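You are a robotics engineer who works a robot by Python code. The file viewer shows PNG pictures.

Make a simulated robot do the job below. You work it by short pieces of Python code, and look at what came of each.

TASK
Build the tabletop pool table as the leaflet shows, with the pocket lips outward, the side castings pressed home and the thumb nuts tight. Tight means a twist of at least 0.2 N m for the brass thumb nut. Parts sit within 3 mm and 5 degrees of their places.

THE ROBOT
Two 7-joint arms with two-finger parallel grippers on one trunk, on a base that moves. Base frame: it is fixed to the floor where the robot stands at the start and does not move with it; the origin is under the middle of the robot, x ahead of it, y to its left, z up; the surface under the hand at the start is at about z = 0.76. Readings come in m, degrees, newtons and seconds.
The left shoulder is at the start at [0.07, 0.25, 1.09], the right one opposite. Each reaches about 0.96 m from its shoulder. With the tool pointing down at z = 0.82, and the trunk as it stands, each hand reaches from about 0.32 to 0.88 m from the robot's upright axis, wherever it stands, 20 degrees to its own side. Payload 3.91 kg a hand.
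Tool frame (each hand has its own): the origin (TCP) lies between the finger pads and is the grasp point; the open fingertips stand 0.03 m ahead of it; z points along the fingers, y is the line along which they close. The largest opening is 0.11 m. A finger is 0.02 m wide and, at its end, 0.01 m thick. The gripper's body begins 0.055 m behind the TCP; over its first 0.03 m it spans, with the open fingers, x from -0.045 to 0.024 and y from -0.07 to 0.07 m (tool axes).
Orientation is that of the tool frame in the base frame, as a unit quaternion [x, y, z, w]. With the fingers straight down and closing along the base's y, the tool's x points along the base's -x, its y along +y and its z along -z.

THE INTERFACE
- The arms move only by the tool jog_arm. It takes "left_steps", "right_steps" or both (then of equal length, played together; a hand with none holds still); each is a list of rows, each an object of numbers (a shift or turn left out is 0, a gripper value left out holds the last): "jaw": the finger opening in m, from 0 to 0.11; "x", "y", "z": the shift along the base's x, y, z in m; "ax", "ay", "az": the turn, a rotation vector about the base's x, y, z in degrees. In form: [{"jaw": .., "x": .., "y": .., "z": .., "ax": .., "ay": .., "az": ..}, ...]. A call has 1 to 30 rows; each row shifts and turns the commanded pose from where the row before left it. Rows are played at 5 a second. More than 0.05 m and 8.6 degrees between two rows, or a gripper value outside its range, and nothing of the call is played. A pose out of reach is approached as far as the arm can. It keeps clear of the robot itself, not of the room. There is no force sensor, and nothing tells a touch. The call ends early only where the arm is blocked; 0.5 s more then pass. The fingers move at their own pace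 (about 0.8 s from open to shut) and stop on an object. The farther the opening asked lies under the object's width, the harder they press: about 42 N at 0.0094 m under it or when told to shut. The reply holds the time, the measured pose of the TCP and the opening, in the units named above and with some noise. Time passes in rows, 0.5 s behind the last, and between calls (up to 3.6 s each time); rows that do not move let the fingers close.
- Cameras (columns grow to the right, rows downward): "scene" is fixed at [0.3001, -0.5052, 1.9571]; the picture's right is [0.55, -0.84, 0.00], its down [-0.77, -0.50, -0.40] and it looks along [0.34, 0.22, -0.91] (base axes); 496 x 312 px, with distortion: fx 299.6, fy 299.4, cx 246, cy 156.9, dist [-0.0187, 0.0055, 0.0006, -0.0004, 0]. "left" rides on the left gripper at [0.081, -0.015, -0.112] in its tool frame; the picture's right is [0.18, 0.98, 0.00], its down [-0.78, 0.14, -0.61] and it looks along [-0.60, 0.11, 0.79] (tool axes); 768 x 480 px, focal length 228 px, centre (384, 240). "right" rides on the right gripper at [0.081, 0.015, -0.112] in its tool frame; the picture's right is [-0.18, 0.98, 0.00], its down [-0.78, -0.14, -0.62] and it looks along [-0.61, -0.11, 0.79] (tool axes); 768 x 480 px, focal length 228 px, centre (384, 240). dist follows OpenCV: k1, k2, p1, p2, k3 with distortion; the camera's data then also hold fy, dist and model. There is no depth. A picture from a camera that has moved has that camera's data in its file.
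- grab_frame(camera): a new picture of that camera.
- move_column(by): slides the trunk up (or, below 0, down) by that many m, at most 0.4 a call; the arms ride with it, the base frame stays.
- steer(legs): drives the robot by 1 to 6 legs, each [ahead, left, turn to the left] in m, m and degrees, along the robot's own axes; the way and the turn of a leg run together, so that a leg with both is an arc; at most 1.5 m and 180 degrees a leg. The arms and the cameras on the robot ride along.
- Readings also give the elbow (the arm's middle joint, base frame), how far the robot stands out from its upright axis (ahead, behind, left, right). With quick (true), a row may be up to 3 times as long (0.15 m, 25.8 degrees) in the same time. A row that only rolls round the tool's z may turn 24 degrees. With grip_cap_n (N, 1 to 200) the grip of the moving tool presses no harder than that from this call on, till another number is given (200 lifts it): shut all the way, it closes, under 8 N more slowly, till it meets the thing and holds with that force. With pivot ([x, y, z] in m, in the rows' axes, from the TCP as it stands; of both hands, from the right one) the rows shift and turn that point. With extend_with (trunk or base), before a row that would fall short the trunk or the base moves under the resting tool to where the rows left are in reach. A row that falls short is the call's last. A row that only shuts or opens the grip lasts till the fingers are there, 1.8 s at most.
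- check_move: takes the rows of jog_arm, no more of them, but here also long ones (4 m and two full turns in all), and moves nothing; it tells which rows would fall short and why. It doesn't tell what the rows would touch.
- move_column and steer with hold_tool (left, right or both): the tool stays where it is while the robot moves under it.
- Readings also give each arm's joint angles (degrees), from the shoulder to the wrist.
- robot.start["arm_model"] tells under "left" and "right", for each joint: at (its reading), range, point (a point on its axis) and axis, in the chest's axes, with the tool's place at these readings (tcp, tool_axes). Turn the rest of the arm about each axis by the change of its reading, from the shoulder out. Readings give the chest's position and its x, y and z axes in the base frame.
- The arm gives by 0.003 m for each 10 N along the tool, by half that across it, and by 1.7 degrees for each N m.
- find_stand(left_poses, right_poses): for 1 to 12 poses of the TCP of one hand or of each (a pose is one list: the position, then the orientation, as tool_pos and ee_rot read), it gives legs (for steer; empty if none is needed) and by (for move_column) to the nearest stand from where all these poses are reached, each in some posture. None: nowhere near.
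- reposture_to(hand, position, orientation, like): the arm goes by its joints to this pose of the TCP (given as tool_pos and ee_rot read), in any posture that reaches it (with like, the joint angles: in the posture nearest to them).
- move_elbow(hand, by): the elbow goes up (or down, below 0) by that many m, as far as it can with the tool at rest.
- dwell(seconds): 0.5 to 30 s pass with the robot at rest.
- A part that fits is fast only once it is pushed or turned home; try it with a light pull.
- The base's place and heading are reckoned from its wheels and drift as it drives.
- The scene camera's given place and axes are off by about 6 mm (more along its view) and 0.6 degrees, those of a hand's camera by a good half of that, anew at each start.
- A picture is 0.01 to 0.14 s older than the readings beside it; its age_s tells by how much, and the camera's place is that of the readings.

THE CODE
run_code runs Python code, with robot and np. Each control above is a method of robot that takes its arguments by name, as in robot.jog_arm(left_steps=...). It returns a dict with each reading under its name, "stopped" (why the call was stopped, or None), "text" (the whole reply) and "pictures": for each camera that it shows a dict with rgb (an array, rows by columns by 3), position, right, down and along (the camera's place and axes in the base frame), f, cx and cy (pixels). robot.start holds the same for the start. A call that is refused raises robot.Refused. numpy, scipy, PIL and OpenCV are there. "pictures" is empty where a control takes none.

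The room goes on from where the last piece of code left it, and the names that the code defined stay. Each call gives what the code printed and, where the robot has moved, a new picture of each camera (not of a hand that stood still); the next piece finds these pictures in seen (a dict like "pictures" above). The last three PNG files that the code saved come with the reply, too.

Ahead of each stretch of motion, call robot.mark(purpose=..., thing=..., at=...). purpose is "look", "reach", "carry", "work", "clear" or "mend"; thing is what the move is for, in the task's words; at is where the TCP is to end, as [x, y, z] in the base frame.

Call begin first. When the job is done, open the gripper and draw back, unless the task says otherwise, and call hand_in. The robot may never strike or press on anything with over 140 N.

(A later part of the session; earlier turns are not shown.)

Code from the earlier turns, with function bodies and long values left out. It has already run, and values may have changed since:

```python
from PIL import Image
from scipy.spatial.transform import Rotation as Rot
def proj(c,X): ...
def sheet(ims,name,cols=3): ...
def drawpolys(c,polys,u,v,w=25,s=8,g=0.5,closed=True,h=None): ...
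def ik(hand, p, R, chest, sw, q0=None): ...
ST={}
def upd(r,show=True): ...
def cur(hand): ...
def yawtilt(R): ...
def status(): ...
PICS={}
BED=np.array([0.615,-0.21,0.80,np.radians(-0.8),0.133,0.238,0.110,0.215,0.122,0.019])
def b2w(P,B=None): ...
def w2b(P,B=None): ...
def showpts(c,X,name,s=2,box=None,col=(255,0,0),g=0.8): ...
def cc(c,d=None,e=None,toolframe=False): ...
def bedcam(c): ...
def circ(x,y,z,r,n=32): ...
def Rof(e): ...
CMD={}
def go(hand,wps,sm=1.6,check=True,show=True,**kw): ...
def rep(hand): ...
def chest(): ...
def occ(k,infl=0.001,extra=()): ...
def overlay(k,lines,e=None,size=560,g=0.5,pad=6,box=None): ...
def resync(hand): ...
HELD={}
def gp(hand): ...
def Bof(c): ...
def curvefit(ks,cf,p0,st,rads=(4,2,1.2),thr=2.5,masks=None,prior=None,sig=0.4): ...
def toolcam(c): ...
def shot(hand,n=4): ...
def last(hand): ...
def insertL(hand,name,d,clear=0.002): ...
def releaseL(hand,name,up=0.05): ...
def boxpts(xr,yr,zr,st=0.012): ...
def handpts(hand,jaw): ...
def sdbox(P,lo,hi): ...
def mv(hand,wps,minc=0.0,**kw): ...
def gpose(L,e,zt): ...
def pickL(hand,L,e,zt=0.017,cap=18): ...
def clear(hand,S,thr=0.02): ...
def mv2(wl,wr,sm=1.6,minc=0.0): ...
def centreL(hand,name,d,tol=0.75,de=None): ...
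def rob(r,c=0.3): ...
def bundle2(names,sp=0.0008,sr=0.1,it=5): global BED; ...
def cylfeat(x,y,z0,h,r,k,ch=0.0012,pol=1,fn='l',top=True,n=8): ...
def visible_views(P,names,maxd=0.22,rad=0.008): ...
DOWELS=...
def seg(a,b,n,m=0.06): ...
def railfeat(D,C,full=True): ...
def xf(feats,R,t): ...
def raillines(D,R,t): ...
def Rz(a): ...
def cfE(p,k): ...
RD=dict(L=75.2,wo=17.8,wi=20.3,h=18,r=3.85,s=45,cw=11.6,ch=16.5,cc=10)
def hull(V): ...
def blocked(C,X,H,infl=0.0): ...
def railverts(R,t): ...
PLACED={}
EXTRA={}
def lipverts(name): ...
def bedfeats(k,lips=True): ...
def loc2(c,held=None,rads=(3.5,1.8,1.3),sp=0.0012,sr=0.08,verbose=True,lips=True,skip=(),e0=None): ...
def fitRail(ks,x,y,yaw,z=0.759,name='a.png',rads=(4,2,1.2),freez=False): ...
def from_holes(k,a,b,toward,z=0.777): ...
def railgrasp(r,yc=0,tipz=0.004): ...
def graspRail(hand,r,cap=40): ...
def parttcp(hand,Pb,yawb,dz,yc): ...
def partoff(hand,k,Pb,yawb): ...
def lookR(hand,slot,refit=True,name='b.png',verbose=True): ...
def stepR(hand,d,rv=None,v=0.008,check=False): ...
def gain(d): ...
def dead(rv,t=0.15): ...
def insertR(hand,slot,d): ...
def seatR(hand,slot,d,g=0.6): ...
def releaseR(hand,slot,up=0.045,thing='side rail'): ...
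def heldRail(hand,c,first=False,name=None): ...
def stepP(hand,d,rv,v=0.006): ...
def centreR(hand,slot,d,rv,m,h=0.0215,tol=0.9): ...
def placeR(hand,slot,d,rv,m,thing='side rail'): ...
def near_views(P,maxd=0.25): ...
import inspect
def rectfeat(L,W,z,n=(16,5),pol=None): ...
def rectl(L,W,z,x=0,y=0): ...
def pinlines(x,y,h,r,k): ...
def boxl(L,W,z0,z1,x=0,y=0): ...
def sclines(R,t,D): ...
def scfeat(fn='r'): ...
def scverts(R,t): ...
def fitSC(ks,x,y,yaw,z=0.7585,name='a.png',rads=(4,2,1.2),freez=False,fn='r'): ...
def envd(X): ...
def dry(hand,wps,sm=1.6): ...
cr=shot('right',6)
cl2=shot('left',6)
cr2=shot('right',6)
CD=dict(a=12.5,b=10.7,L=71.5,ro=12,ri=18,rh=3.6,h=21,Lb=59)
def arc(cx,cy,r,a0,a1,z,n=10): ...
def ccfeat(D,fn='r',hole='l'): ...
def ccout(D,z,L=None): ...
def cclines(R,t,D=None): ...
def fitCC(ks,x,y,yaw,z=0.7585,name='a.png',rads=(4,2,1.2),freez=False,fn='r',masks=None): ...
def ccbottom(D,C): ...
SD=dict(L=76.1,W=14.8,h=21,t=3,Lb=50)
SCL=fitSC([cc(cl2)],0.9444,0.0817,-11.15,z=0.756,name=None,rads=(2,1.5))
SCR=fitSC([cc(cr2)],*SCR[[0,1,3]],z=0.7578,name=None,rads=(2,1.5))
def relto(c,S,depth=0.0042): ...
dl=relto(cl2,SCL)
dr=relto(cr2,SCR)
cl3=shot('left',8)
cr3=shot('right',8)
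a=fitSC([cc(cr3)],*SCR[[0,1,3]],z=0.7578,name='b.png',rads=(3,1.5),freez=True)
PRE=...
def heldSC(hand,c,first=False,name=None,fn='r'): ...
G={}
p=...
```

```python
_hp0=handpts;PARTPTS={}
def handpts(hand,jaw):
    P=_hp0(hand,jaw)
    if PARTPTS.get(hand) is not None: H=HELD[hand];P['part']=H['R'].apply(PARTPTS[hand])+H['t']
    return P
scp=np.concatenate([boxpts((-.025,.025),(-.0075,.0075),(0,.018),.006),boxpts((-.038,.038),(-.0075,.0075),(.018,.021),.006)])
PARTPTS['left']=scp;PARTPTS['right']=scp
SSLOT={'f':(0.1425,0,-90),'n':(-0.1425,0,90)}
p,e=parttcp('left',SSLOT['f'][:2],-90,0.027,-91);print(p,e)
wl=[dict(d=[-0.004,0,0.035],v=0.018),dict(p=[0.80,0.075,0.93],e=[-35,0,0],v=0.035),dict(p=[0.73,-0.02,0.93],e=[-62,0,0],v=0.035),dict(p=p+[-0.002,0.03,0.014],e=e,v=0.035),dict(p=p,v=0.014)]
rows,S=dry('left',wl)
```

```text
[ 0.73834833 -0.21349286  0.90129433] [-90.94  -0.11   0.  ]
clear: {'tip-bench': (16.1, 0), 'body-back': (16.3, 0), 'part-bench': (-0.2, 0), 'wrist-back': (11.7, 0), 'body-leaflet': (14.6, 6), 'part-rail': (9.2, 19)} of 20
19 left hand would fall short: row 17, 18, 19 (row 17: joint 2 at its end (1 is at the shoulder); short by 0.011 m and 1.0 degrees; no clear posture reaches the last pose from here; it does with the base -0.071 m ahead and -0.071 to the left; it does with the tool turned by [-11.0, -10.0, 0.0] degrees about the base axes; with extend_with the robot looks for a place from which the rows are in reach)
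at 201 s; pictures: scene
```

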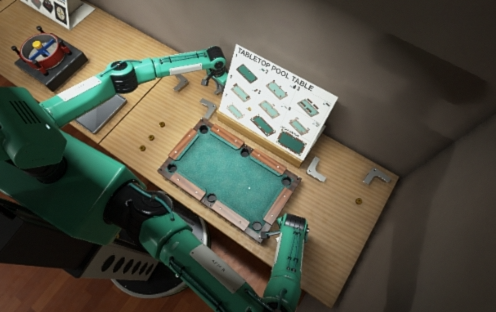

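```python
am=robot.start['arm_model']['left'];print({k:(v if k!='joints' else [j['range'] for j in v]) for k,v in am.items()} if 'joints' in am else am)
for n in('L8','L33','L22'): print(n,PICS[n]['tool'][0].round(3),yawtilt(PICS[n]['tool'][1]).round(),PICS[n]['q'])
```

```text
{'at': [88.57, 24.46, -63.11, 78.55, 82.83, -115.34, 52.11], 'range': [[-66.0, 170.0], [-23.0, 147.0], [-147.0, 147.0], [2.0, 144.0], [-164.0, 164.0], [-115.0, 115.0], [-172.0, 172.0]], 'point': [[0.0656, 0.1754, 0.0004], [0.0656, 0.251, 0.0004], [0.1748, 0.3007, -0.002], [0.4372, 0.4004, 0.0015], [0.5189, 0.3273, 0.0506], [0.6577, 0.1479, 0.1594], [0.6581, 0.1479, 0.1044]], 'axis': [[0.0, -1.0, 0.0009], [0.0209, 0.0009, 0.9998], [-0.91, -0.4141, 0.0194], [0.1686, -0.4125, -0.8952], [-0.5519, 0.713, -0.4325], [-0.7892, -0.6141, -0.0052], [-0.0072, 0.0008, 1.0]], 'slides': [False, False, False, False, False, False, False], 'tcp': [0.6591, 0.1478, -0.0306], 'tool_axes': [[-1.0, 0.0001, -0.0072], [0.0001, 1.0, -0.0008], [0.0072, -0.0008, -1.0]]}
L8 [ 0.706 -0.007  0.861] [-7. -0.  0.] [67.5, 4.3, -91.0, 87.5, 67.5, -86.4, 72.9]
L33 [ 0.723 -0.109  0.875] [-91.   0.  -0.] [64.2, -14.0, -102.1, 58.6, 70.9, -72.6, -17.8]
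L22 [ 0.472 -0.106  0.874] [-91.   0.  -0.] [68.8, -12.7, -103.7, 104.8, 67.7, -86.9, 24.4]
at 201 s; pictures: none, as the robot has not moved
```

```python
hd=np.radians(ST['robot x, y, heading'][2]);ch=chest();print(ch)
def ikw(hand,p,e,sw,dz=0,q0=None,ch0=None):
    Rh=Rot.from_euler('z',-hd);c=(chest() if ch0 is None else ch0)+[0,0,dz]
    q,ep,er,E,s=ik(hand,Rh.apply(np.array(p)-c),Rh*Rof(e),np.zeros(3),sw,q0 if q0 is not None else ST[hand+'_joint angles']);return q.tolist(),ep,er,(Rh.inv().apply(E)+c).round(3).tolist(),s
for dz in(0,0.06,0.12):
    for sw in(40,70,90,110,130):
        print(dz,sw,ikw('left',[0.7383,-0.2135,0.875],[-91,0,0],sw,dz,[65,-15,-100,55,70,-72,-20]))
```

```text
[0.2046 0.0564 1.1671]
0 40 ([69.7, -23.0, -80.6, 57.1, 65.0, -89.3, -18.0], np.float64(17.3), np.float64(4.7), [0.602, 0.165, 1.047], 66)
0 70 ([74.8, -23.0, -87.5, 56.3, 73.7, -85.0, -16.6], np.float64(15.9), np.float64(4.3), [0.611, 0.166, 1.075], 76)
0 90 ([78.4, -23.0, -92.6, 56.3, 80.0, -81.5, -15.8], np.float64(16.0), np.float64(4.3), [0.616, 0.166, 1.096], 84)
0 110 ([81.9, -23.0, -97.4, 56.7, 86.0, -78.0, -15.2], np.float64(16.8), np.float64(4.5), [0.619, 0.167, 1.115], 90)
0 130 ([84.8, -23.0, -101.5, 57.4, 91.1, -74.7, -14.9], np.float64(18.1), np.float64(4.8), [0.621, 0.168, 1.133], 96)
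0.06 40 ([63.9, -23.0, -81.9, 54.4, 59.9, -85.3, -20.1], np.float64(19.2), np.float64(5.2), [0.588, 0.164, 1.073], 63)
0.06 70 ([68.6, -23.0, -88.9, 53.8, 68.5, -81.3, -18.3], np.float64(18.3), np.float64(4.9), [0.599, 0.165, 1.098], 73)
0.06 90 ([71.9, -23.0, -93.9, 53.9, 74.5, -78.2, -17.2], np.float64(18.5), np.float64(4.9), [0.605, 0.166, 1.116], 80)
0.06 110 ([75.0, -23.0, -98.4, 54.4, 80.0, -75.0, -16.4], np.float64(19.4), np.float64(5.2), [0.61, 0.166, 1.133], 86)
0.06 130 ([77.7, -23.0, -102.3, 55.1, 84.8, -72.1, -15.8], np.float64(20.7), np.float64(5.5), [0.614, 0.167, 1.148], 92)
0.12 40 ([58.5, -23.0, -83.3, 50.9, 55.6, -80.1, -22.3], np.float64(23.0), np.float64(6.1), [0.572, 0.163, 1.103], 60)
0.12 70 ([62.8, -23.0, -90.1, 50.5, 63.8, -76.7, -20.4], np.float64(22.4), np.float64(5.9), [0.584, 0.164, 1.124], 70)
0.12 90 ([65.7, -23.0, -94.8, 50.6, 69.2, -74.0, -19.2], np.float64(22.7), np.float64(6.0), [0.591, 0.164, 1.139], 76)
0.12 110 ([68.3, -23.0, -99.1, 51.1, 74.3, -71.4, -18.2], np.float64(23.6), np.float64(6.2), [0.597, 0.165, 1.153], 82)
0.12 130 ([70.7, -23.0, -102.9, 51.7, 78.7, -68.9, -17.5], np.float64(24.8), np.float64(6.4), [0.602, 0.166, 1.165], 87)
at 201 s; pictures: none, as the robot has not moved
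```

```python
def ikb(hand,p,e,sw,head,cz,q0,base=(0.1998,0.0604)):
    Rh=Rot.from_euler('z',-head,degrees=True);c=np.r_[base,cz]+Rh.inv().apply([0.0045,-0.0044,0])
    q,ep,er,E,s=ik(hand,Rh.apply(np.array(p)-c),Rh*Rof(e),np.zeros(3),sw,q0);return q.tolist(),float(ep),float(er),(Rh.inv().apply(E)+c).round(3).tolist(),s
for head in(1,0,-1,-2):
    for sw in(80,110):
        print(head,sw,ikb('left',[0.7383,-0.2135,0.865],[-91,0,0],sw,head,1.167,[65,-15,-100,55,70,-72,-20]))
for head in(4.7,-0.5):
  for nm,p,e,cz in(('nm',[0.4535,-0.207,0.875],[89,0,0],1.34),('nr',[0.454,-0.4446,0.88],[0,0,0],1.34),('nr',[0.454,-0.4446,0.88],[0,0,0],1.2),('ccfar',[0.905,-0.71,0.805],[0,0,0],1.05),('ccfar',[0.905,-0.71,0.805],[-30,20,0],1.15)):
    print(head,nm,ikb('right',p,e,100,head,cz,ST['right_joint angles']))
```

```text
1 80 ([76.2, -23.0, -90.2, 51.9, 77.0, -86.0, -16.7], 1.7, 0.5, [0.619, 0.139, 1.083], 80)
1 110 ([85.5, -23.0, -104.6, 53.8, 94.5, -76.0, -15.2], 4.7, 1.3, [0.628, 0.14, 1.136], 100)
0 80 ([76.3, -22.2, -90.1, 52.2, 77.0, -86.4, -16.2], 0.0, 0.0, [0.622, 0.137, 1.083], 80)
0 110 ([87.5, -23.0, -107.8, 53.6, 98.5, -74.6, -15.2], 2.2, 0.6, [0.63, 0.133, 1.147], 104)
-1 80 ([76.3, -20.7, -89.9, 53.6, 76.9, -86.5, -15.3], 0.0, 0.0, [0.629, 0.14, 1.082], 80)
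-1 110 ([89.7, -23.0, -111.5, 53.7, 103.0, -72.8, -15.2], 0.2, 0.0, [0.633, 0.126, 1.16], 109)
-2 80 ([76.3, -19.2, -89.7, 55.0, 76.9, -86.6, -14.4], 0.0, 0.0, [0.633, 0.141, 1.081], 80)
-2 110 ([90.2, -21.7, -111.9, 55.0, 103.3, -72.4, -14.4], 0.0, 0.0, [0.637, 0.127, 1.162], 110)
4.7 nm ([29.3, 69.5, -89.2, 136.9, 32.3, -70.7, -6.4], 0.0, 0.0, [0.399, -0.547, 1.203], 100)
4.7 nr ([99.4, 111.3, -147.0, 122.3, 56.5, -53.3, 28.7], 2.9, 0.3, [0.191, -0.573, 1.302], 118)
4.7 nr ([93.8, 123.6, -118.4, 135.0, 70.2, -74.2, 19.5], 0.0, 0.0, [0.114, -0.545, 1.177], 100)
4.7 ccfar ([87.3, 46.6, -147.0, 6.0, 148.4, -77.8, -38.8], 20.3, 5.4, [0.594, -0.445, 1.022], 100)
4.7 ccfar ([70.8, 55.9, -86.3, 23.5, 96.6, -55.5, 1.2], 0.0, 0.0, [0.544, -0.487, 1.074], 100)
-0.5 nm ([47.9, 63.8, -105.9, 135.0, 36.0, -69.8, -5.2], 0.0, 0.0, [0.405, -0.546, 1.208], 100)
-0.5 nr ([97.0, 98.6, -147.0, 121.4, 57.5, -49.9, 34.9], 2.1, 0.1, [0.218, -0.59, 1.318], 122)
-0.5 nr ([95.2, 113.8, -119.6, 134.0, 70.8, -74.1, 22.9], 0.0, 0.0, [0.121, -0.565, 1.177], 100)
-0.5 ccfar ([87.6, 40.0, -147.0, 6.0, 148.0, -76.0, -37.4], 27.2, 7.3, [0.578, -0.445, 1.022], 100)
-0.5 ccfar ([76.8, 39.8, -147.0, 6.0, 158.4, -54.5, -10.0], 2.0, 0.5, [0.568, -0.444, 1.064], 100)
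at 201 s; pictures: none, as the robot has not moved
```

```python
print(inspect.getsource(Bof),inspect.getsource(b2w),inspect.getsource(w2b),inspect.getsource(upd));print(BED)
wl=[dict(d=[-0.004,0,0.035],v=0.018),dict(p=[0.80,0.08,0.93],e=[-35,0,0],v=0.035),dict(p=[0.742,-0.03,0.93],e=[-62,0,0],v=0.035)]
wr=[dict(d=[0,0,0.045],v=0.018)]
robot.mark(purpose='carry',thing='side casting',at=[0.7383,-0.2135,0.875])
mv2(wl,wr)
c=shot('left');heldSC('left',c,name='a.png');k=loc2(c,[scverts(HELD['left']['R'],HELD['left']['t'])])
c=shot('right');heldSC('right',c,name='b.png');status()
```

```text
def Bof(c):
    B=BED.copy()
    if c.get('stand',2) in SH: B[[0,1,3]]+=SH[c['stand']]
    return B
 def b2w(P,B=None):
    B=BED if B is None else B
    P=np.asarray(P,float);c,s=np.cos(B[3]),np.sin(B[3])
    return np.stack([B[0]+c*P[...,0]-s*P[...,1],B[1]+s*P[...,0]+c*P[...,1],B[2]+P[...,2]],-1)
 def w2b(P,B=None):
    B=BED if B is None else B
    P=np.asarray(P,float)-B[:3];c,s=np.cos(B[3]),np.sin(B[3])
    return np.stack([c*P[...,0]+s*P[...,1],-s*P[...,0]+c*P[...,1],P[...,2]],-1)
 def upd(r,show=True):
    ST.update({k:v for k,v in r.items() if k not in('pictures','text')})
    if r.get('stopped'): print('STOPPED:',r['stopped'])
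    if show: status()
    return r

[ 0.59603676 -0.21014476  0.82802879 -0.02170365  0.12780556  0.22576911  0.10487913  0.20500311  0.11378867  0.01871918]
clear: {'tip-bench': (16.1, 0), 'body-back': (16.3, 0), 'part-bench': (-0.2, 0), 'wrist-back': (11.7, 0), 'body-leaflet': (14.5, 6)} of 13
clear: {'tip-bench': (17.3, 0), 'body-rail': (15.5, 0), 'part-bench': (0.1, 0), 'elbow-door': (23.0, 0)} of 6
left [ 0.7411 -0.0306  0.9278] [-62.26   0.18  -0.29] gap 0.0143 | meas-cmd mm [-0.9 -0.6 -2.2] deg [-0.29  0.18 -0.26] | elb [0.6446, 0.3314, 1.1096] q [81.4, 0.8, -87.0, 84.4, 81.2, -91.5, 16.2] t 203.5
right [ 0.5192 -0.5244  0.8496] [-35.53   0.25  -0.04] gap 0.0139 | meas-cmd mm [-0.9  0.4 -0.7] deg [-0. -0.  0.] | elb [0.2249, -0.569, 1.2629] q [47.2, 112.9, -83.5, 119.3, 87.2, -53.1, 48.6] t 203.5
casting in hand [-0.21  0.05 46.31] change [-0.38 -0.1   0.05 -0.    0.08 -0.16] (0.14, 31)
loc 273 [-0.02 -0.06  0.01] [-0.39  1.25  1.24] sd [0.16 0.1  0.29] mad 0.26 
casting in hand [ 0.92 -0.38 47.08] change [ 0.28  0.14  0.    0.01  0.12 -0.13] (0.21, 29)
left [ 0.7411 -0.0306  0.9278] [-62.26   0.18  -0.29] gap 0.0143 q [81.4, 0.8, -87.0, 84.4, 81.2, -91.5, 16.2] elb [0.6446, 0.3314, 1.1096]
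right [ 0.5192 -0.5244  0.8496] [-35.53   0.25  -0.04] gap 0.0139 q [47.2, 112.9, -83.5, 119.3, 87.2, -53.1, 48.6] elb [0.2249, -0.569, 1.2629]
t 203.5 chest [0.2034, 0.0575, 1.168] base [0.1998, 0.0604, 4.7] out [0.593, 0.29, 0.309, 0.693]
at 203 s; pictures: scene, right, left, a.png, b.png
```

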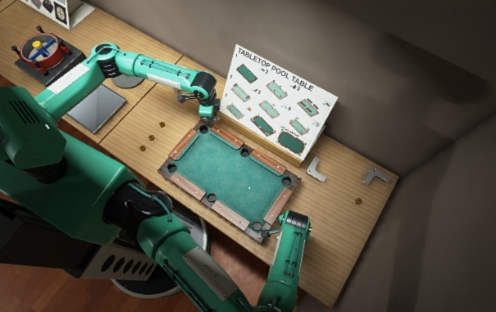

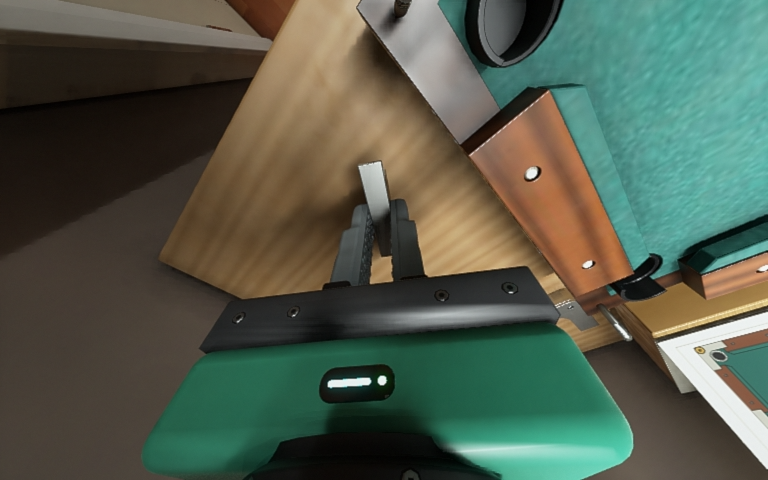

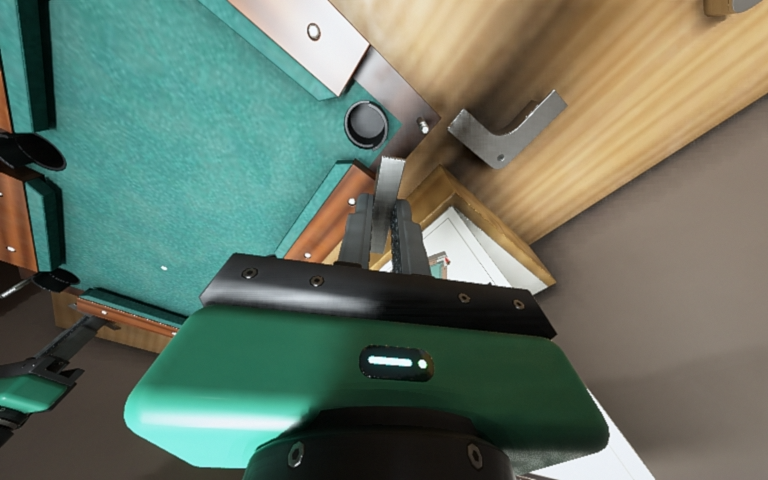

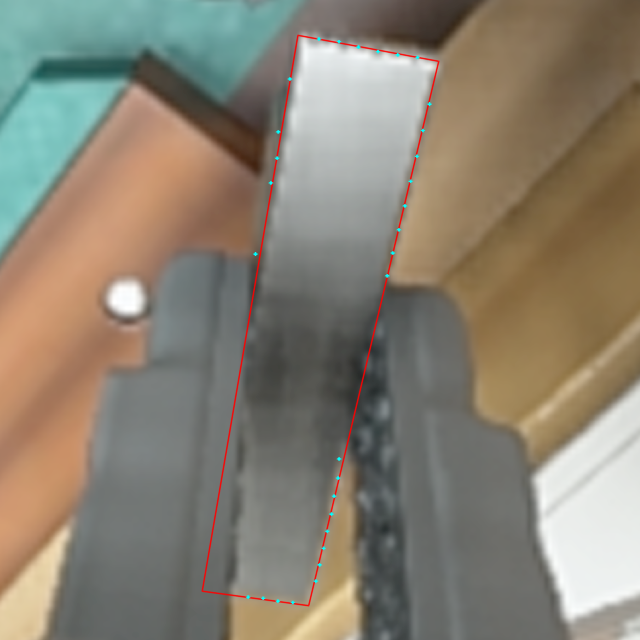

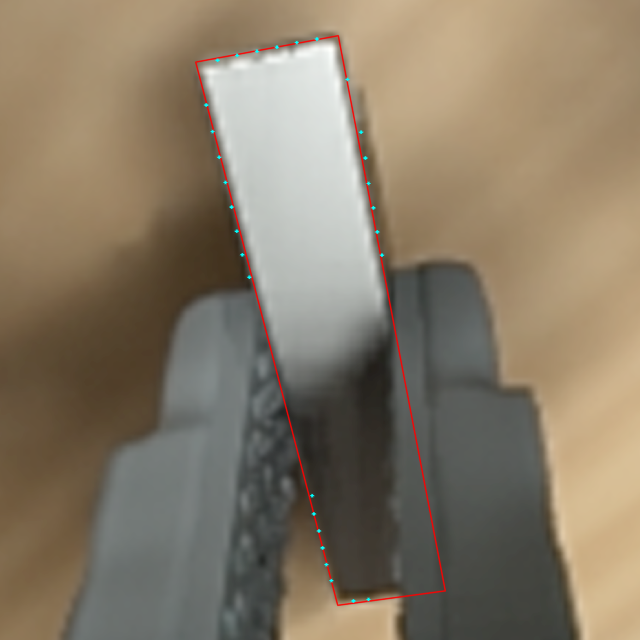

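```python
for c_ in PICS.values(): c_['B']=Bof(c_)
def Bof(c): return c['B'].copy() if 'B' in c else BED.copy()
BED2=BED.copy()
robot.mark(purpose='carry',thing='side casting',at=[0.7383,-0.2135,0.875])
r=upd(robot.steer(legs=[[0,0,-6.2]]));print(r['text'][:300])
cl=shot('left',6);cr=shot('right',6)
for h,c in(('left',cl),('right',cr)): loc2(c,[scverts(HELD[h]['R'],HELD[h]['t'])],rads=(8,5,3,1.8,1.3),sp=0.004,sr=0.5)
Image.fromarray(showpts(cc(cl),cl['uv'],None,1.5,g=0.7)).save('a.png')
```

```text
left [ 0.7299 -0.0882  0.9281] [-68.49   0.26  -0.38] gap 0.0143 q [81.4, 0.8, -87.0, 84.2, 81.2, -91.5, 16.1] elb [0.6721, 0.2822, 1.112]
right [ 0.4542 -0.5547  0.8511] [-41.73   0.12  -0.32] gap 0.0139 q [47.2, 112.8, -83.4, 119.3, 87.2, -53.1, 48.7] elb [0.1575, -0.567, 1.2639]
t 204.5 chest [0.2038, 0.0578, 1.168] base [0.1983, 0.058, -1.4] out [0.594, 0.29, 0.31, 0.692]
time_s: 204.5
left_tool_pos: [0.7299, -0.0882, 0.9281]
left_ee_rot: [0.563, 0.827, -0.004, 0.0]
left_finger_gap: 0.0143
left_joint angles: [81.4, 0.8, -87.0, 84.2, 81.2, -91.5, 16.1]
left_elbow: [0.6721, 0.2822, 1.112]
right_tool_pos: [0.4542, -0.5547, 0.8511]
right_ee_rot: [0.356, 0.934, -0.003, 0.
loc 316 [ 0.07 -0.44  0.12] [-1.2   1.47  1.77] sd [0.19 0.12 0.33] mad 0.25 
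loc 115 [0.3  0.56 0.23] [0.26 0.07 0.97] sd [0.3  0.2  0.84] mad 0.15
at 205 s; pictures: scene, right, left, a.png
```

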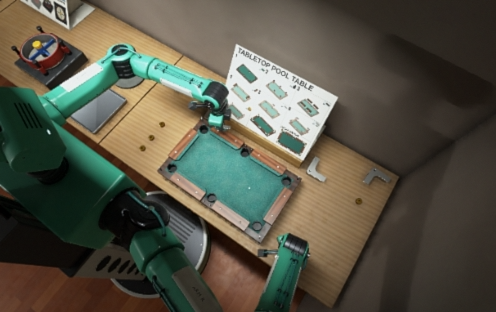

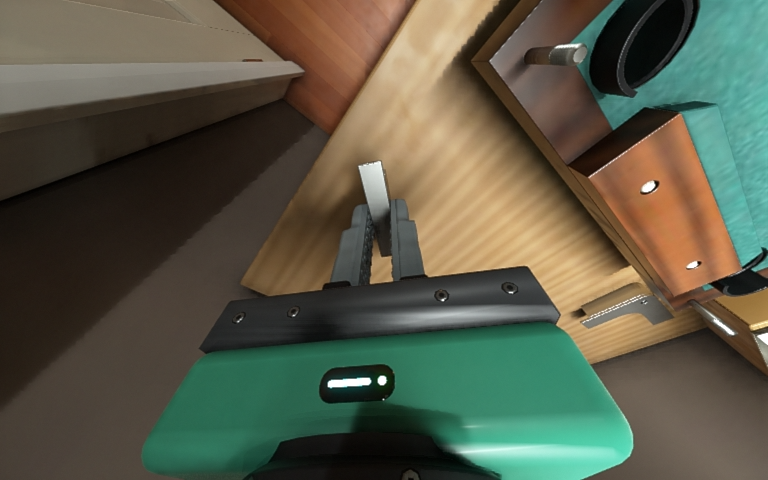

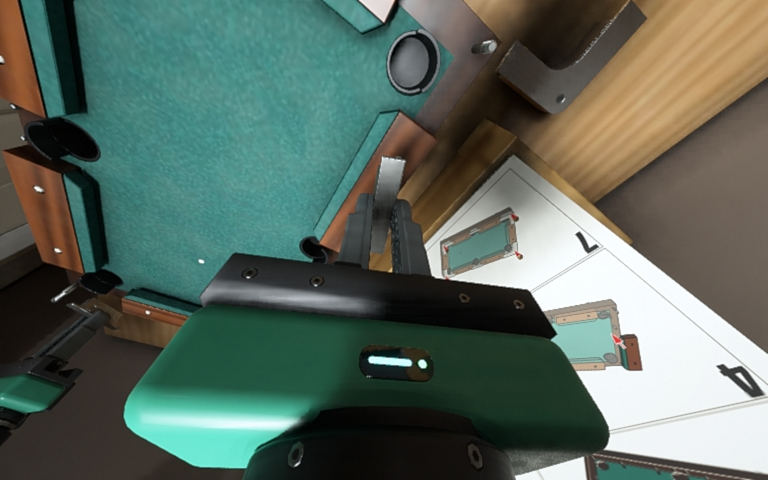

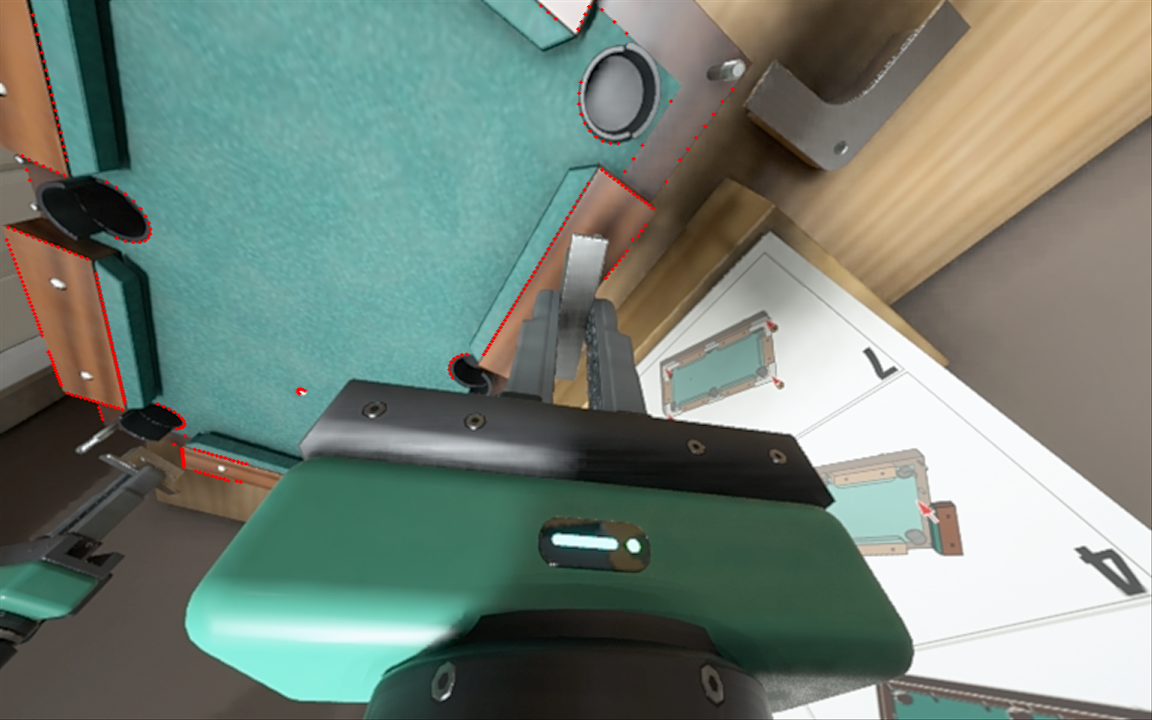

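```python
def lookS(hand,slot,name='b.png',sr=0.15,verbose=True):
    c=shot(hand,6);H=HELD[hand];Rh,th=heldSC(hand,c);k=loc2(c,[scverts(H['R'],H['t'])],verbose=verbose,sr=sr);x,y,yaw=SSLOT[slot];d,rv=partoff(hand,k,(x,y),yaw)
    p,R=k['tp'];print('casting-slot',(d*1e3).round(2),'rot',rv.round(2),'tcp-cmd',((c['tool'][0]-CMD[hand][:3])*1e3).round(1))
    if name:
        L=[l for l in sclines(R*H['R'],p+R.apply(H['t']),SD)];T=[b2w(l) for l in sclines(Rz(yaw),np.array([x,y,0]),SD)]
        u,v=proj(k,p+R.apply([0,0,0.03]));im=drawpolys(k,[L[1],L[6]]+[b2w(circ(x,s,0.008,0.002,12)) for s in(0.014,-0.014)],u,v-10,90,4,0.7)
        sheet([im,showpts(k,c['uv'],None,1.15,g=0.7)[:720]],name,2)
    return d,rv
p,e=parttcp('left',SSLOT['f'][:2],-90,0.026,-91)
mv('left',[dict(p=p+[0,0.03,0.014],e=e,v=0.03),dict(p=p+[0.0005,-0.001,-0.001],v=0.014)])
d,rv=lookS('left','f')
```

```text
clear: {'part-rail': (7.1, 8)} of 9
left [ 0.7391 -0.2156  0.8979] [-90.65  -0.32  -0.16] gap 0.0143 | meas-cmd mm [ 0.3 -1.1 -1.4] deg [0.22 0.16 0.29] | elb [0.638, 0.1411, 1.1077] q [80.7, -19.6, -89.8, 56.3, 80.8, -88.0, -13.1] t 206.6
casting in hand [-0.14  0.02 46.28] change [-0.31 -0.13  0.01 -0.    0.05  0.12] (0.14, 28)
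loc 137 [ 0.07  0.2  -0.02] [0.97 0.97 0.83] sd [0.11 0.28 0.38] mad 0.13 
casting-slot [ 1.42 -0.9  24.44] rot [0.29 0.36 0.27] tcp-cmd [ 0.3 -1.1 -1.4]
at 207 s; pictures: scene, left, b.png
```

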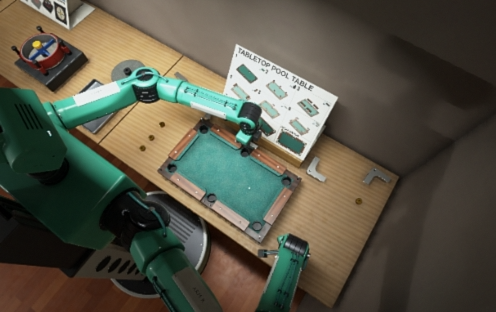

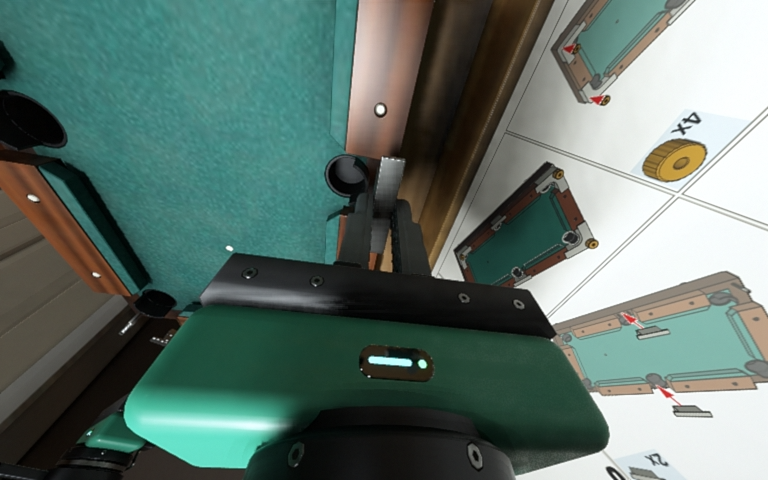

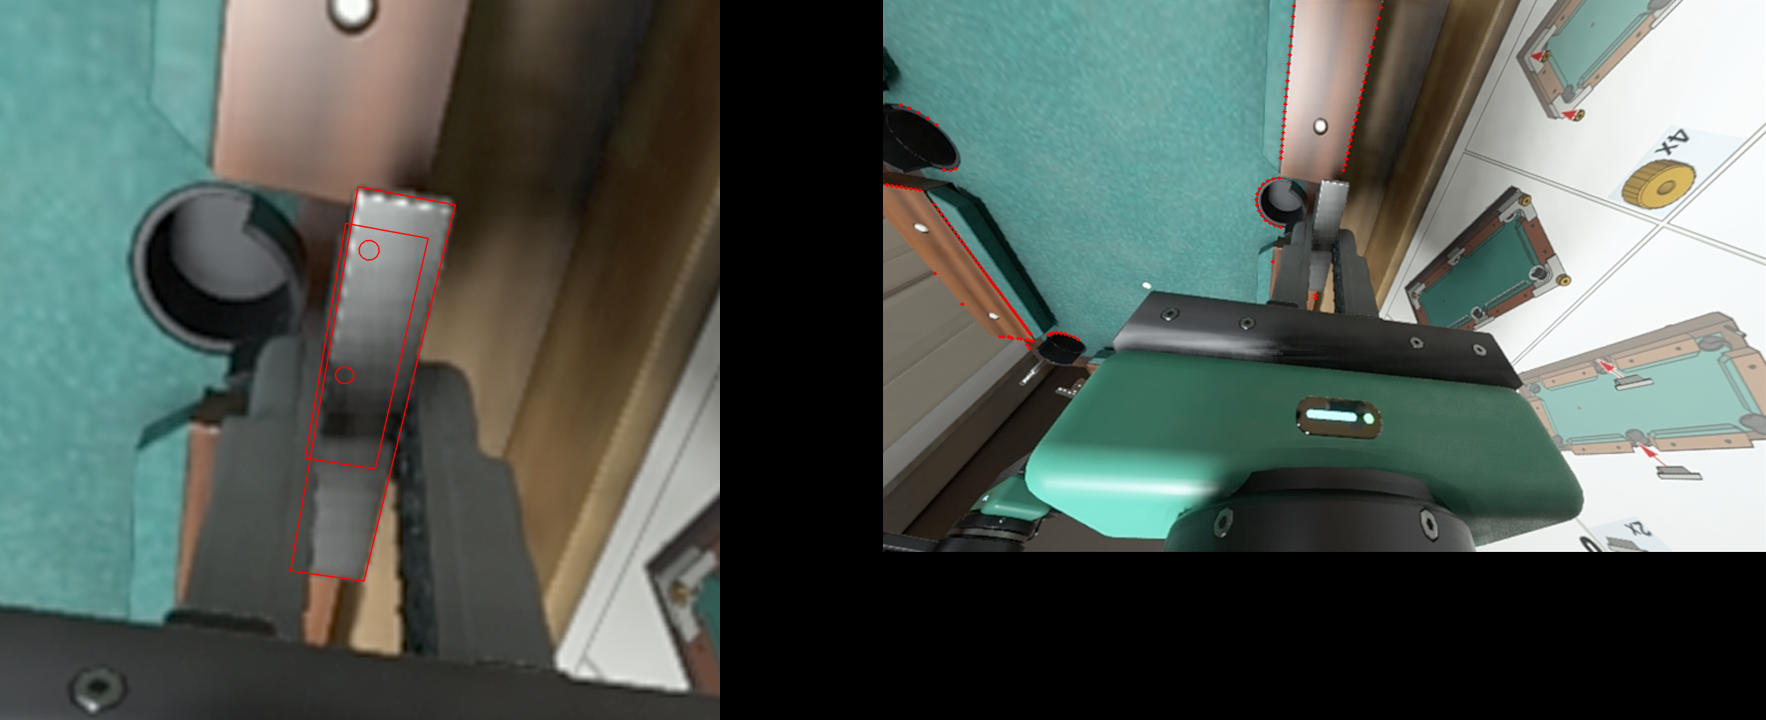

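```python
DOWELS0=list(DOWELS);print(DOWELS0);DOWELS=[];STUDS=[(sx*0.137,sy*0.237) for sx in(1,-1) for sy in(1,-1)]
def dtops(C):
    F=[]
    for x,y in DOWELS0:
        if np.linalg.norm(C-[x,y,0.018])<0.26:
            X=circ(x,y,0.0181,0.0026,16);F.append((X,([x,y,0.0181]-X)/0.0026,'l'))
    return F
EXTRA['dtops']=dict(verts=[],feat=dtops)
c=last('left');H=HELD['left']
for sr in(0.08,0.15,0.4):
    k=loc2(c,[scverts(H['R'],H['t'])],verbose=2,sr=sr);d,rv=partoff('left',k,(0.1425,0),-90);print((d*1e3).round(2),rv.round(2))
k=loc2(c,[scverts(H['R'],H['t'])],sr=0.15);d,rv=partoff('left',k,(0.1425,0),-90)
kb=bedcam(c);ims=[]
for P in([0.1318,0.057,0.018],[0.114,0,0],[0.13,0.027,0.018]):
    u,v=proj(kb,P);ims.append(drawpolys(kb,[circ(0.1318,0.057,0.018,0.0026),circ(0.114,0,0,0.0182)]+raillines(RD,*PLACED['fl'])[:1],u,v,28,9,0.7))
sheet(ims,'a.png',3)
```

```text
[(0.1318, 0.057), (0.1318, 0.147), (0.1318, -0.057), (0.1318, -0.147), (-0.1318, 0.057), (-0.1318, 0.147), (-0.1318, -0.057), (-0.1318, -0.147), (0.045, 0.2318), (0.045, -0.2318), (-0.045, 0.2318), (-0.045, -0.2318)]
loc 175 [ 0.01  0.08 -0.01] [0.9  1.44 1.3 ] sd [0.08 0.12 0.29] mad 0.16 {'cloth': (31, 0.35), 'frame': (2, 0.52), 'fr': (3, 0.11), 'nr': (68, 0.1), 'fl': (55, 0.18), 'dtops': (16, 0.13)}
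[ 1.45 -0.48 24.91] [0.23 0.25 0.29]
loc 173 [ 0.05  0.18 -0.01] [0.99 1.36 0.95] sd [0.1  0.13 0.37] mad 0.14 {'cloth': (31, 0.34), 'frame': (2, 0.54), 'fr': (3, 0.15), 'nr': (66, 0.08), 'fl': (55, 0.14), 'dtops': (16, 0.13)}
[ 1.46 -0.53 24.56] [0.27 0.34 0.28]
loc 172 [ 0.11  0.3  -0.01] [1.11 1.27 0.52] sd [0.11 0.14 0.43] mad 0.14 {'cloth': (31, 0.44), 'frame': (2, 0.53), 'fr': (1, 0.02), 'nr': (65, 0.09), 'fl': (57, 0.12), 'dtops': (16, 0.12)}
[ 1.48 -0.57 24.13] [0.33 0.46 0.29]
loc 173 [ 0.05  0.18 -0.01] [0.99 1.36 0.95] sd [0.1  0.13 0.37] mad 0.14
at 207 s; pictures: a.png
```

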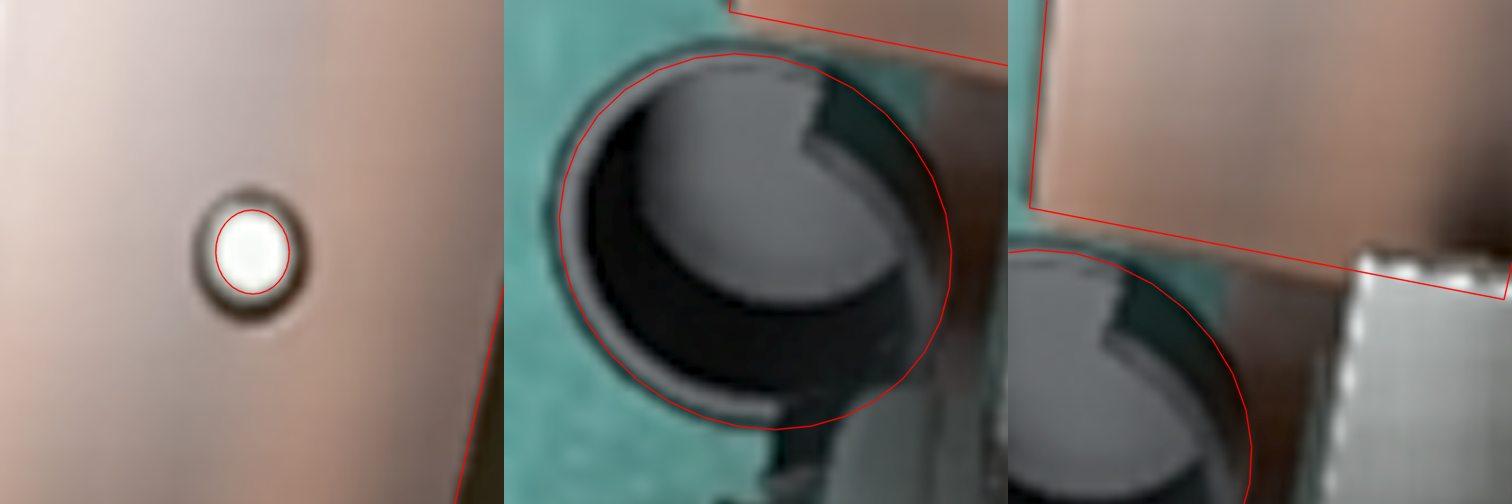

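```python
H=HELD['left'];H['t']=np.array([0.0,0.00008,0.04628]);H['anchor']=(H['R'],H['t'].copy())
d,rv=partoff('left',k,(0.1425,0),-90);print(d*1e3)
resync('left');g=0.8
go('left',[dict(d=[-g*d[0],-g*d[1],-0.004],v=0.005),dict(d=[0,0,0.0115+0.004-d[2]],v=0.006)],sm=1.0,check=True)
d,rv=lookS('left','f')
```

```text
[ 1.38929223 -0.70194132 24.54418672]
left [ 0.7377 -0.2148  0.8854] [-90.65  -0.24  -0.08] gap 0.0143 | meas-cmd mm [-0.3  0.2  0.5] deg [-0.08 -0.08  0.  ] | elb [0.6358, 0.1426, 1.0984] q [79.5, -19.6, -90.5, 56.3, 79.9, -87.1, -13.0] t 207.9
casting in hand [-0.14  0.32 46.33] change [-0.14  0.24  0.05  0.    0.09  0.01] (0.21, 27)
loc 173 [ 0.07  0.1  -0.03] [0.36 1.19 0.03] sd [0.08 0.12 0.34] mad 0.20 
casting-slot [-0.5  -0.12 11.12] rot [0.2  0.18 0.27] tcp-cmd [-0.3  0.2  0.5]
at 208 s; pictures: scene, left, b.png
```

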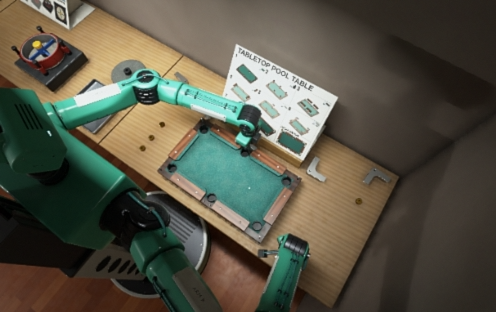

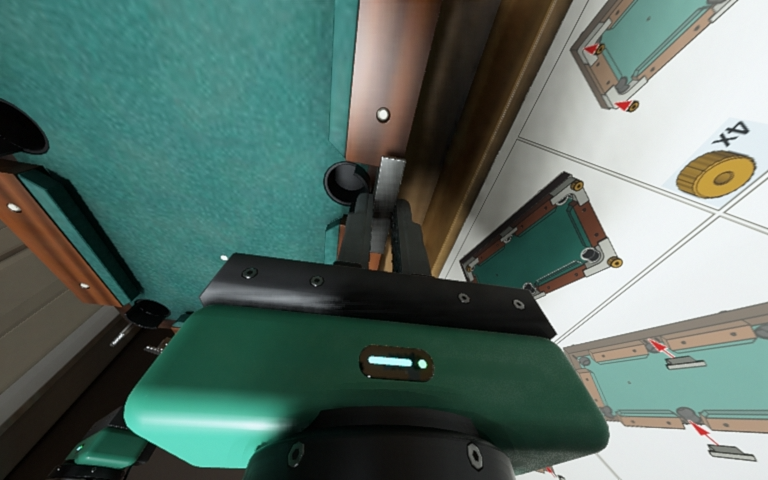

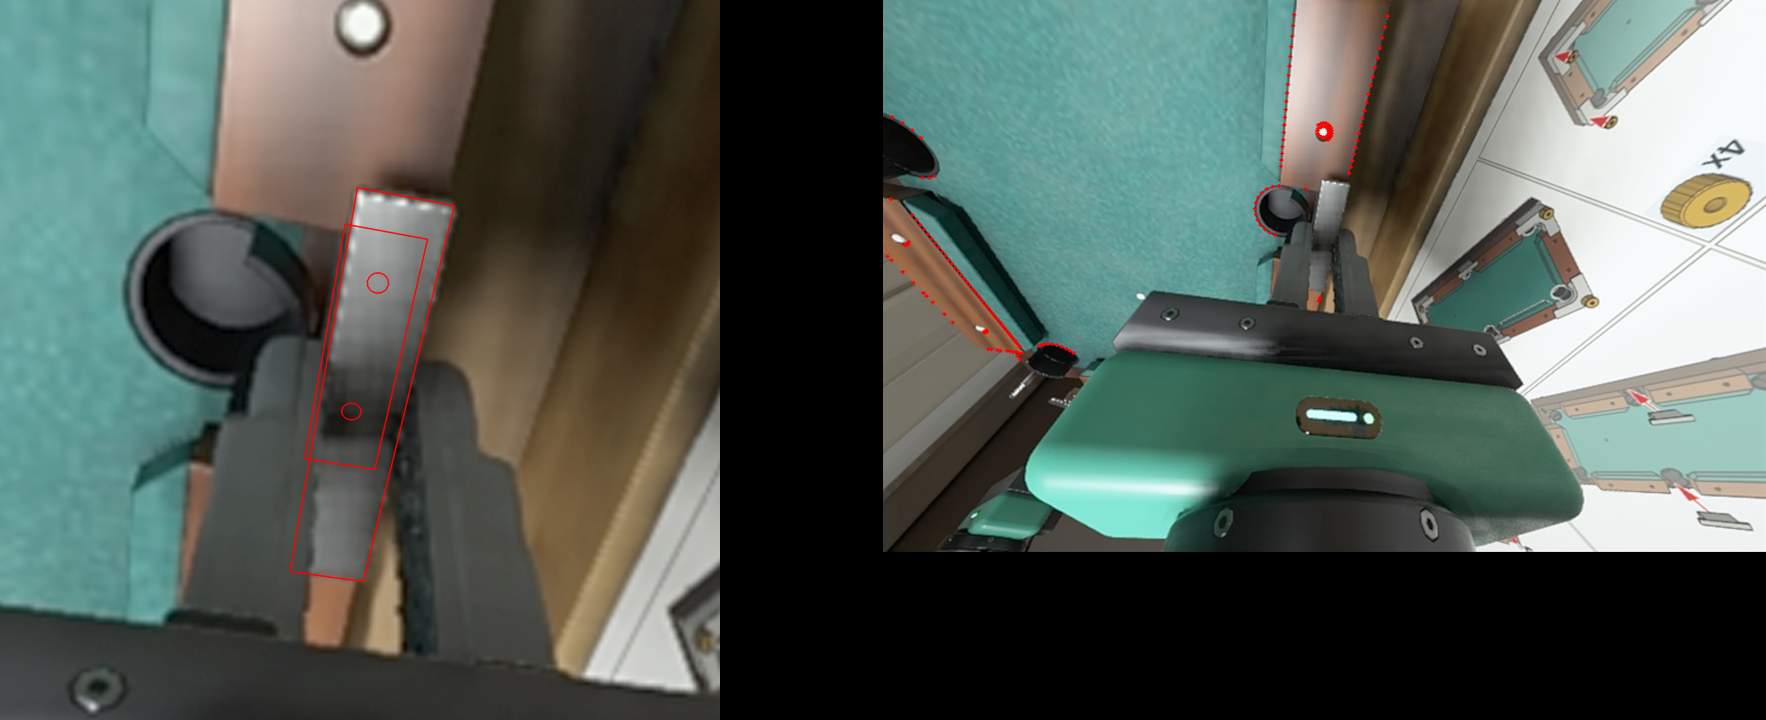

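```python
robot.mark(purpose='work',thing='side casting',at=[0.7383,-0.2140,0.8745])
resync('left');z0=cur('left')[0][2]
go('left',[dict(d=[0.0003,0.0001,-0.002],v=0.004),dict(d=[0,0,-0.006],v=0.004)],sm=1.0,check=False)
d,rv=lookS('left','f')
```

```text
left [ 0.7368 -0.2144  0.8767] [-90.65  -0.16  -0.  ] gap 0.0143 | meas-cmd mm [-1.2  0.3 -0.7] deg [-0.08 -0.08  0.  ] | elb [0.6341, 0.1414, 1.0942] q [78.7, -19.5, -90.8, 56.0, 79.4, -86.4, -13.2] t 208.9
casting in hand [ 0.07  0.23 46.21] change [ 0.07  0.15 -0.07  0.    0.03  0.07] (0.14, 28)
loc 164 [ 0.02  0.24 -0.05] [ 1.64  0.89 -0.13] sd [0.07 0.12 0.32] mad 0.16 
casting-slot [-0.17 -0.13  2.27] rot [0.08 0.24 0.25] tcp-cmd [-1.2  0.3 -0.7]
at 209 s; pictures: scene, left, b.png
```

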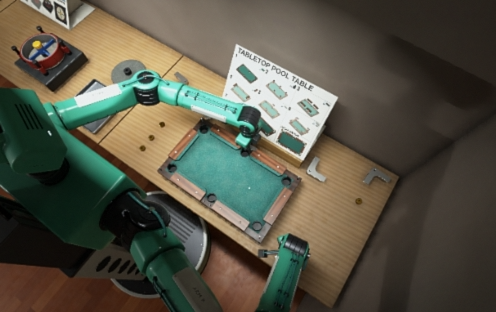

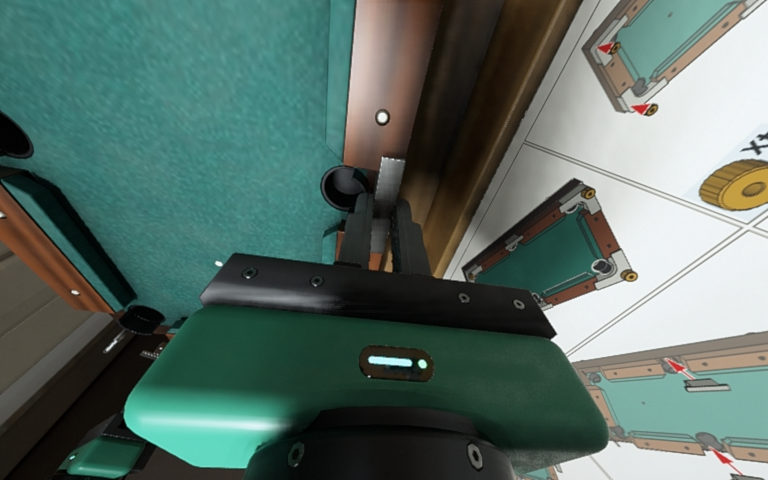

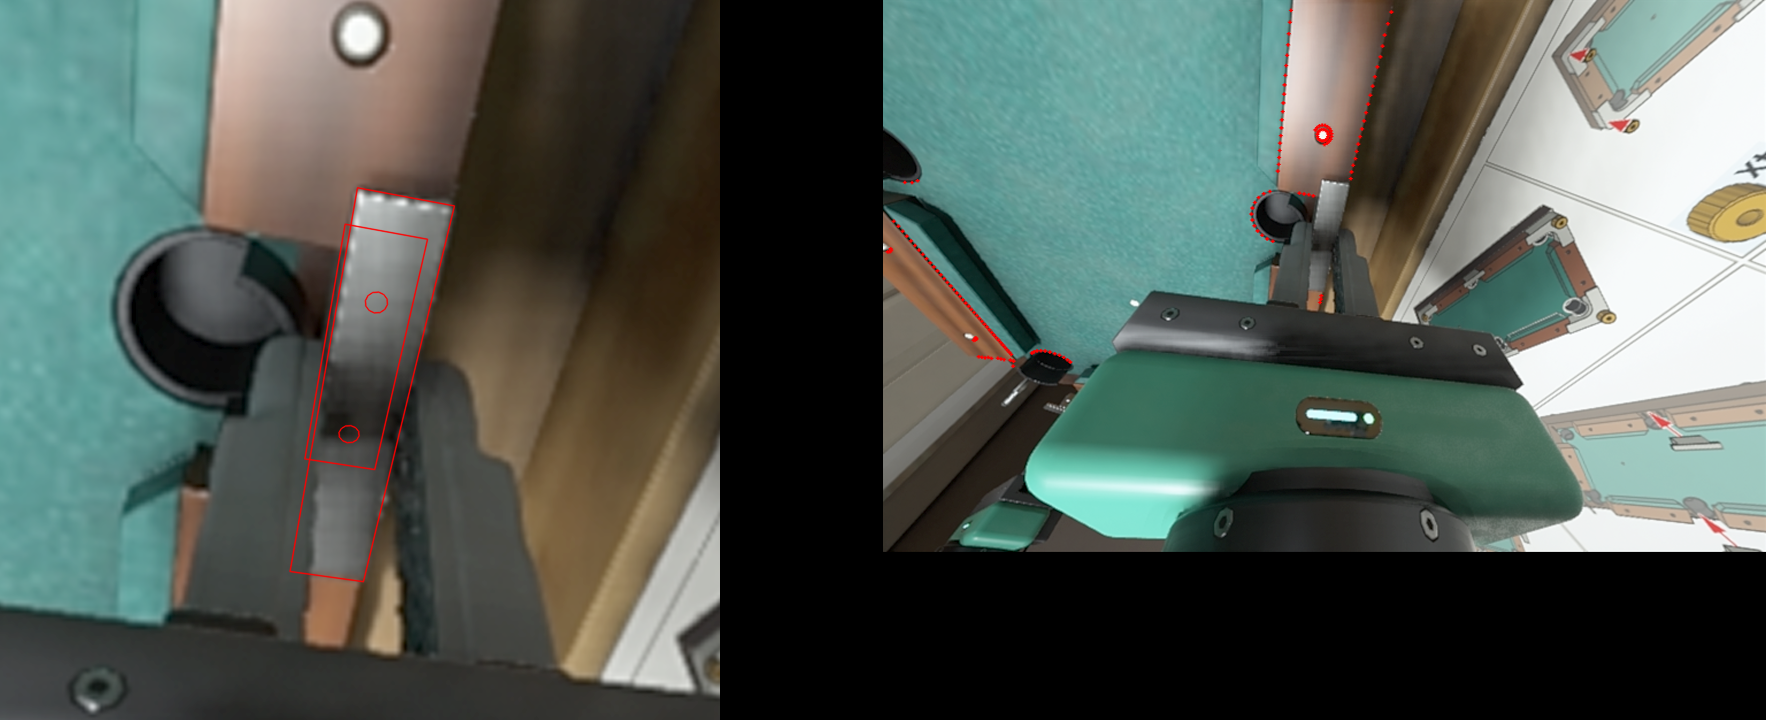

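```python
go('left',[dict(d=[0,0,-0.010],v=0.004)],sm=1.0,check=False)
d,rv=lookS('left','f');print(ST['chest_position'] if 'chest_position' in ST else chest())
```

```text
left [ 0.7396 -0.215   0.8741] [-90.65  -0.16  -0.  ] gap 0.0143 | meas-cmd mm [ 1.6 -0.3  6.7] deg [-0.08 -0.08  0.  ] | elb [0.6362, 0.1448, 1.0929] q [78.4, -19.8, -90.8, 55.3, 79.2, -86.4, -13.6] t 210.0
casting in hand [ 0.14  0.34 46.16] change [ 0.14  0.26 -0.12  0.    0.02  0.05] (0.19, 27)
loc 151 [-0.19  0.04  0.02] [-1.11  1.49  0.95] sd [0.07 0.12 0.31] mad 0.20 
casting-slot [ 0.04 -0.3   0.74] rot [-0.14  0.04  0.32] tcp-cmd [ 1.6 -0.3  6.7]
[0.2032 0.0557 1.168 ]
at 210 s; pictures: scene, b.png
```

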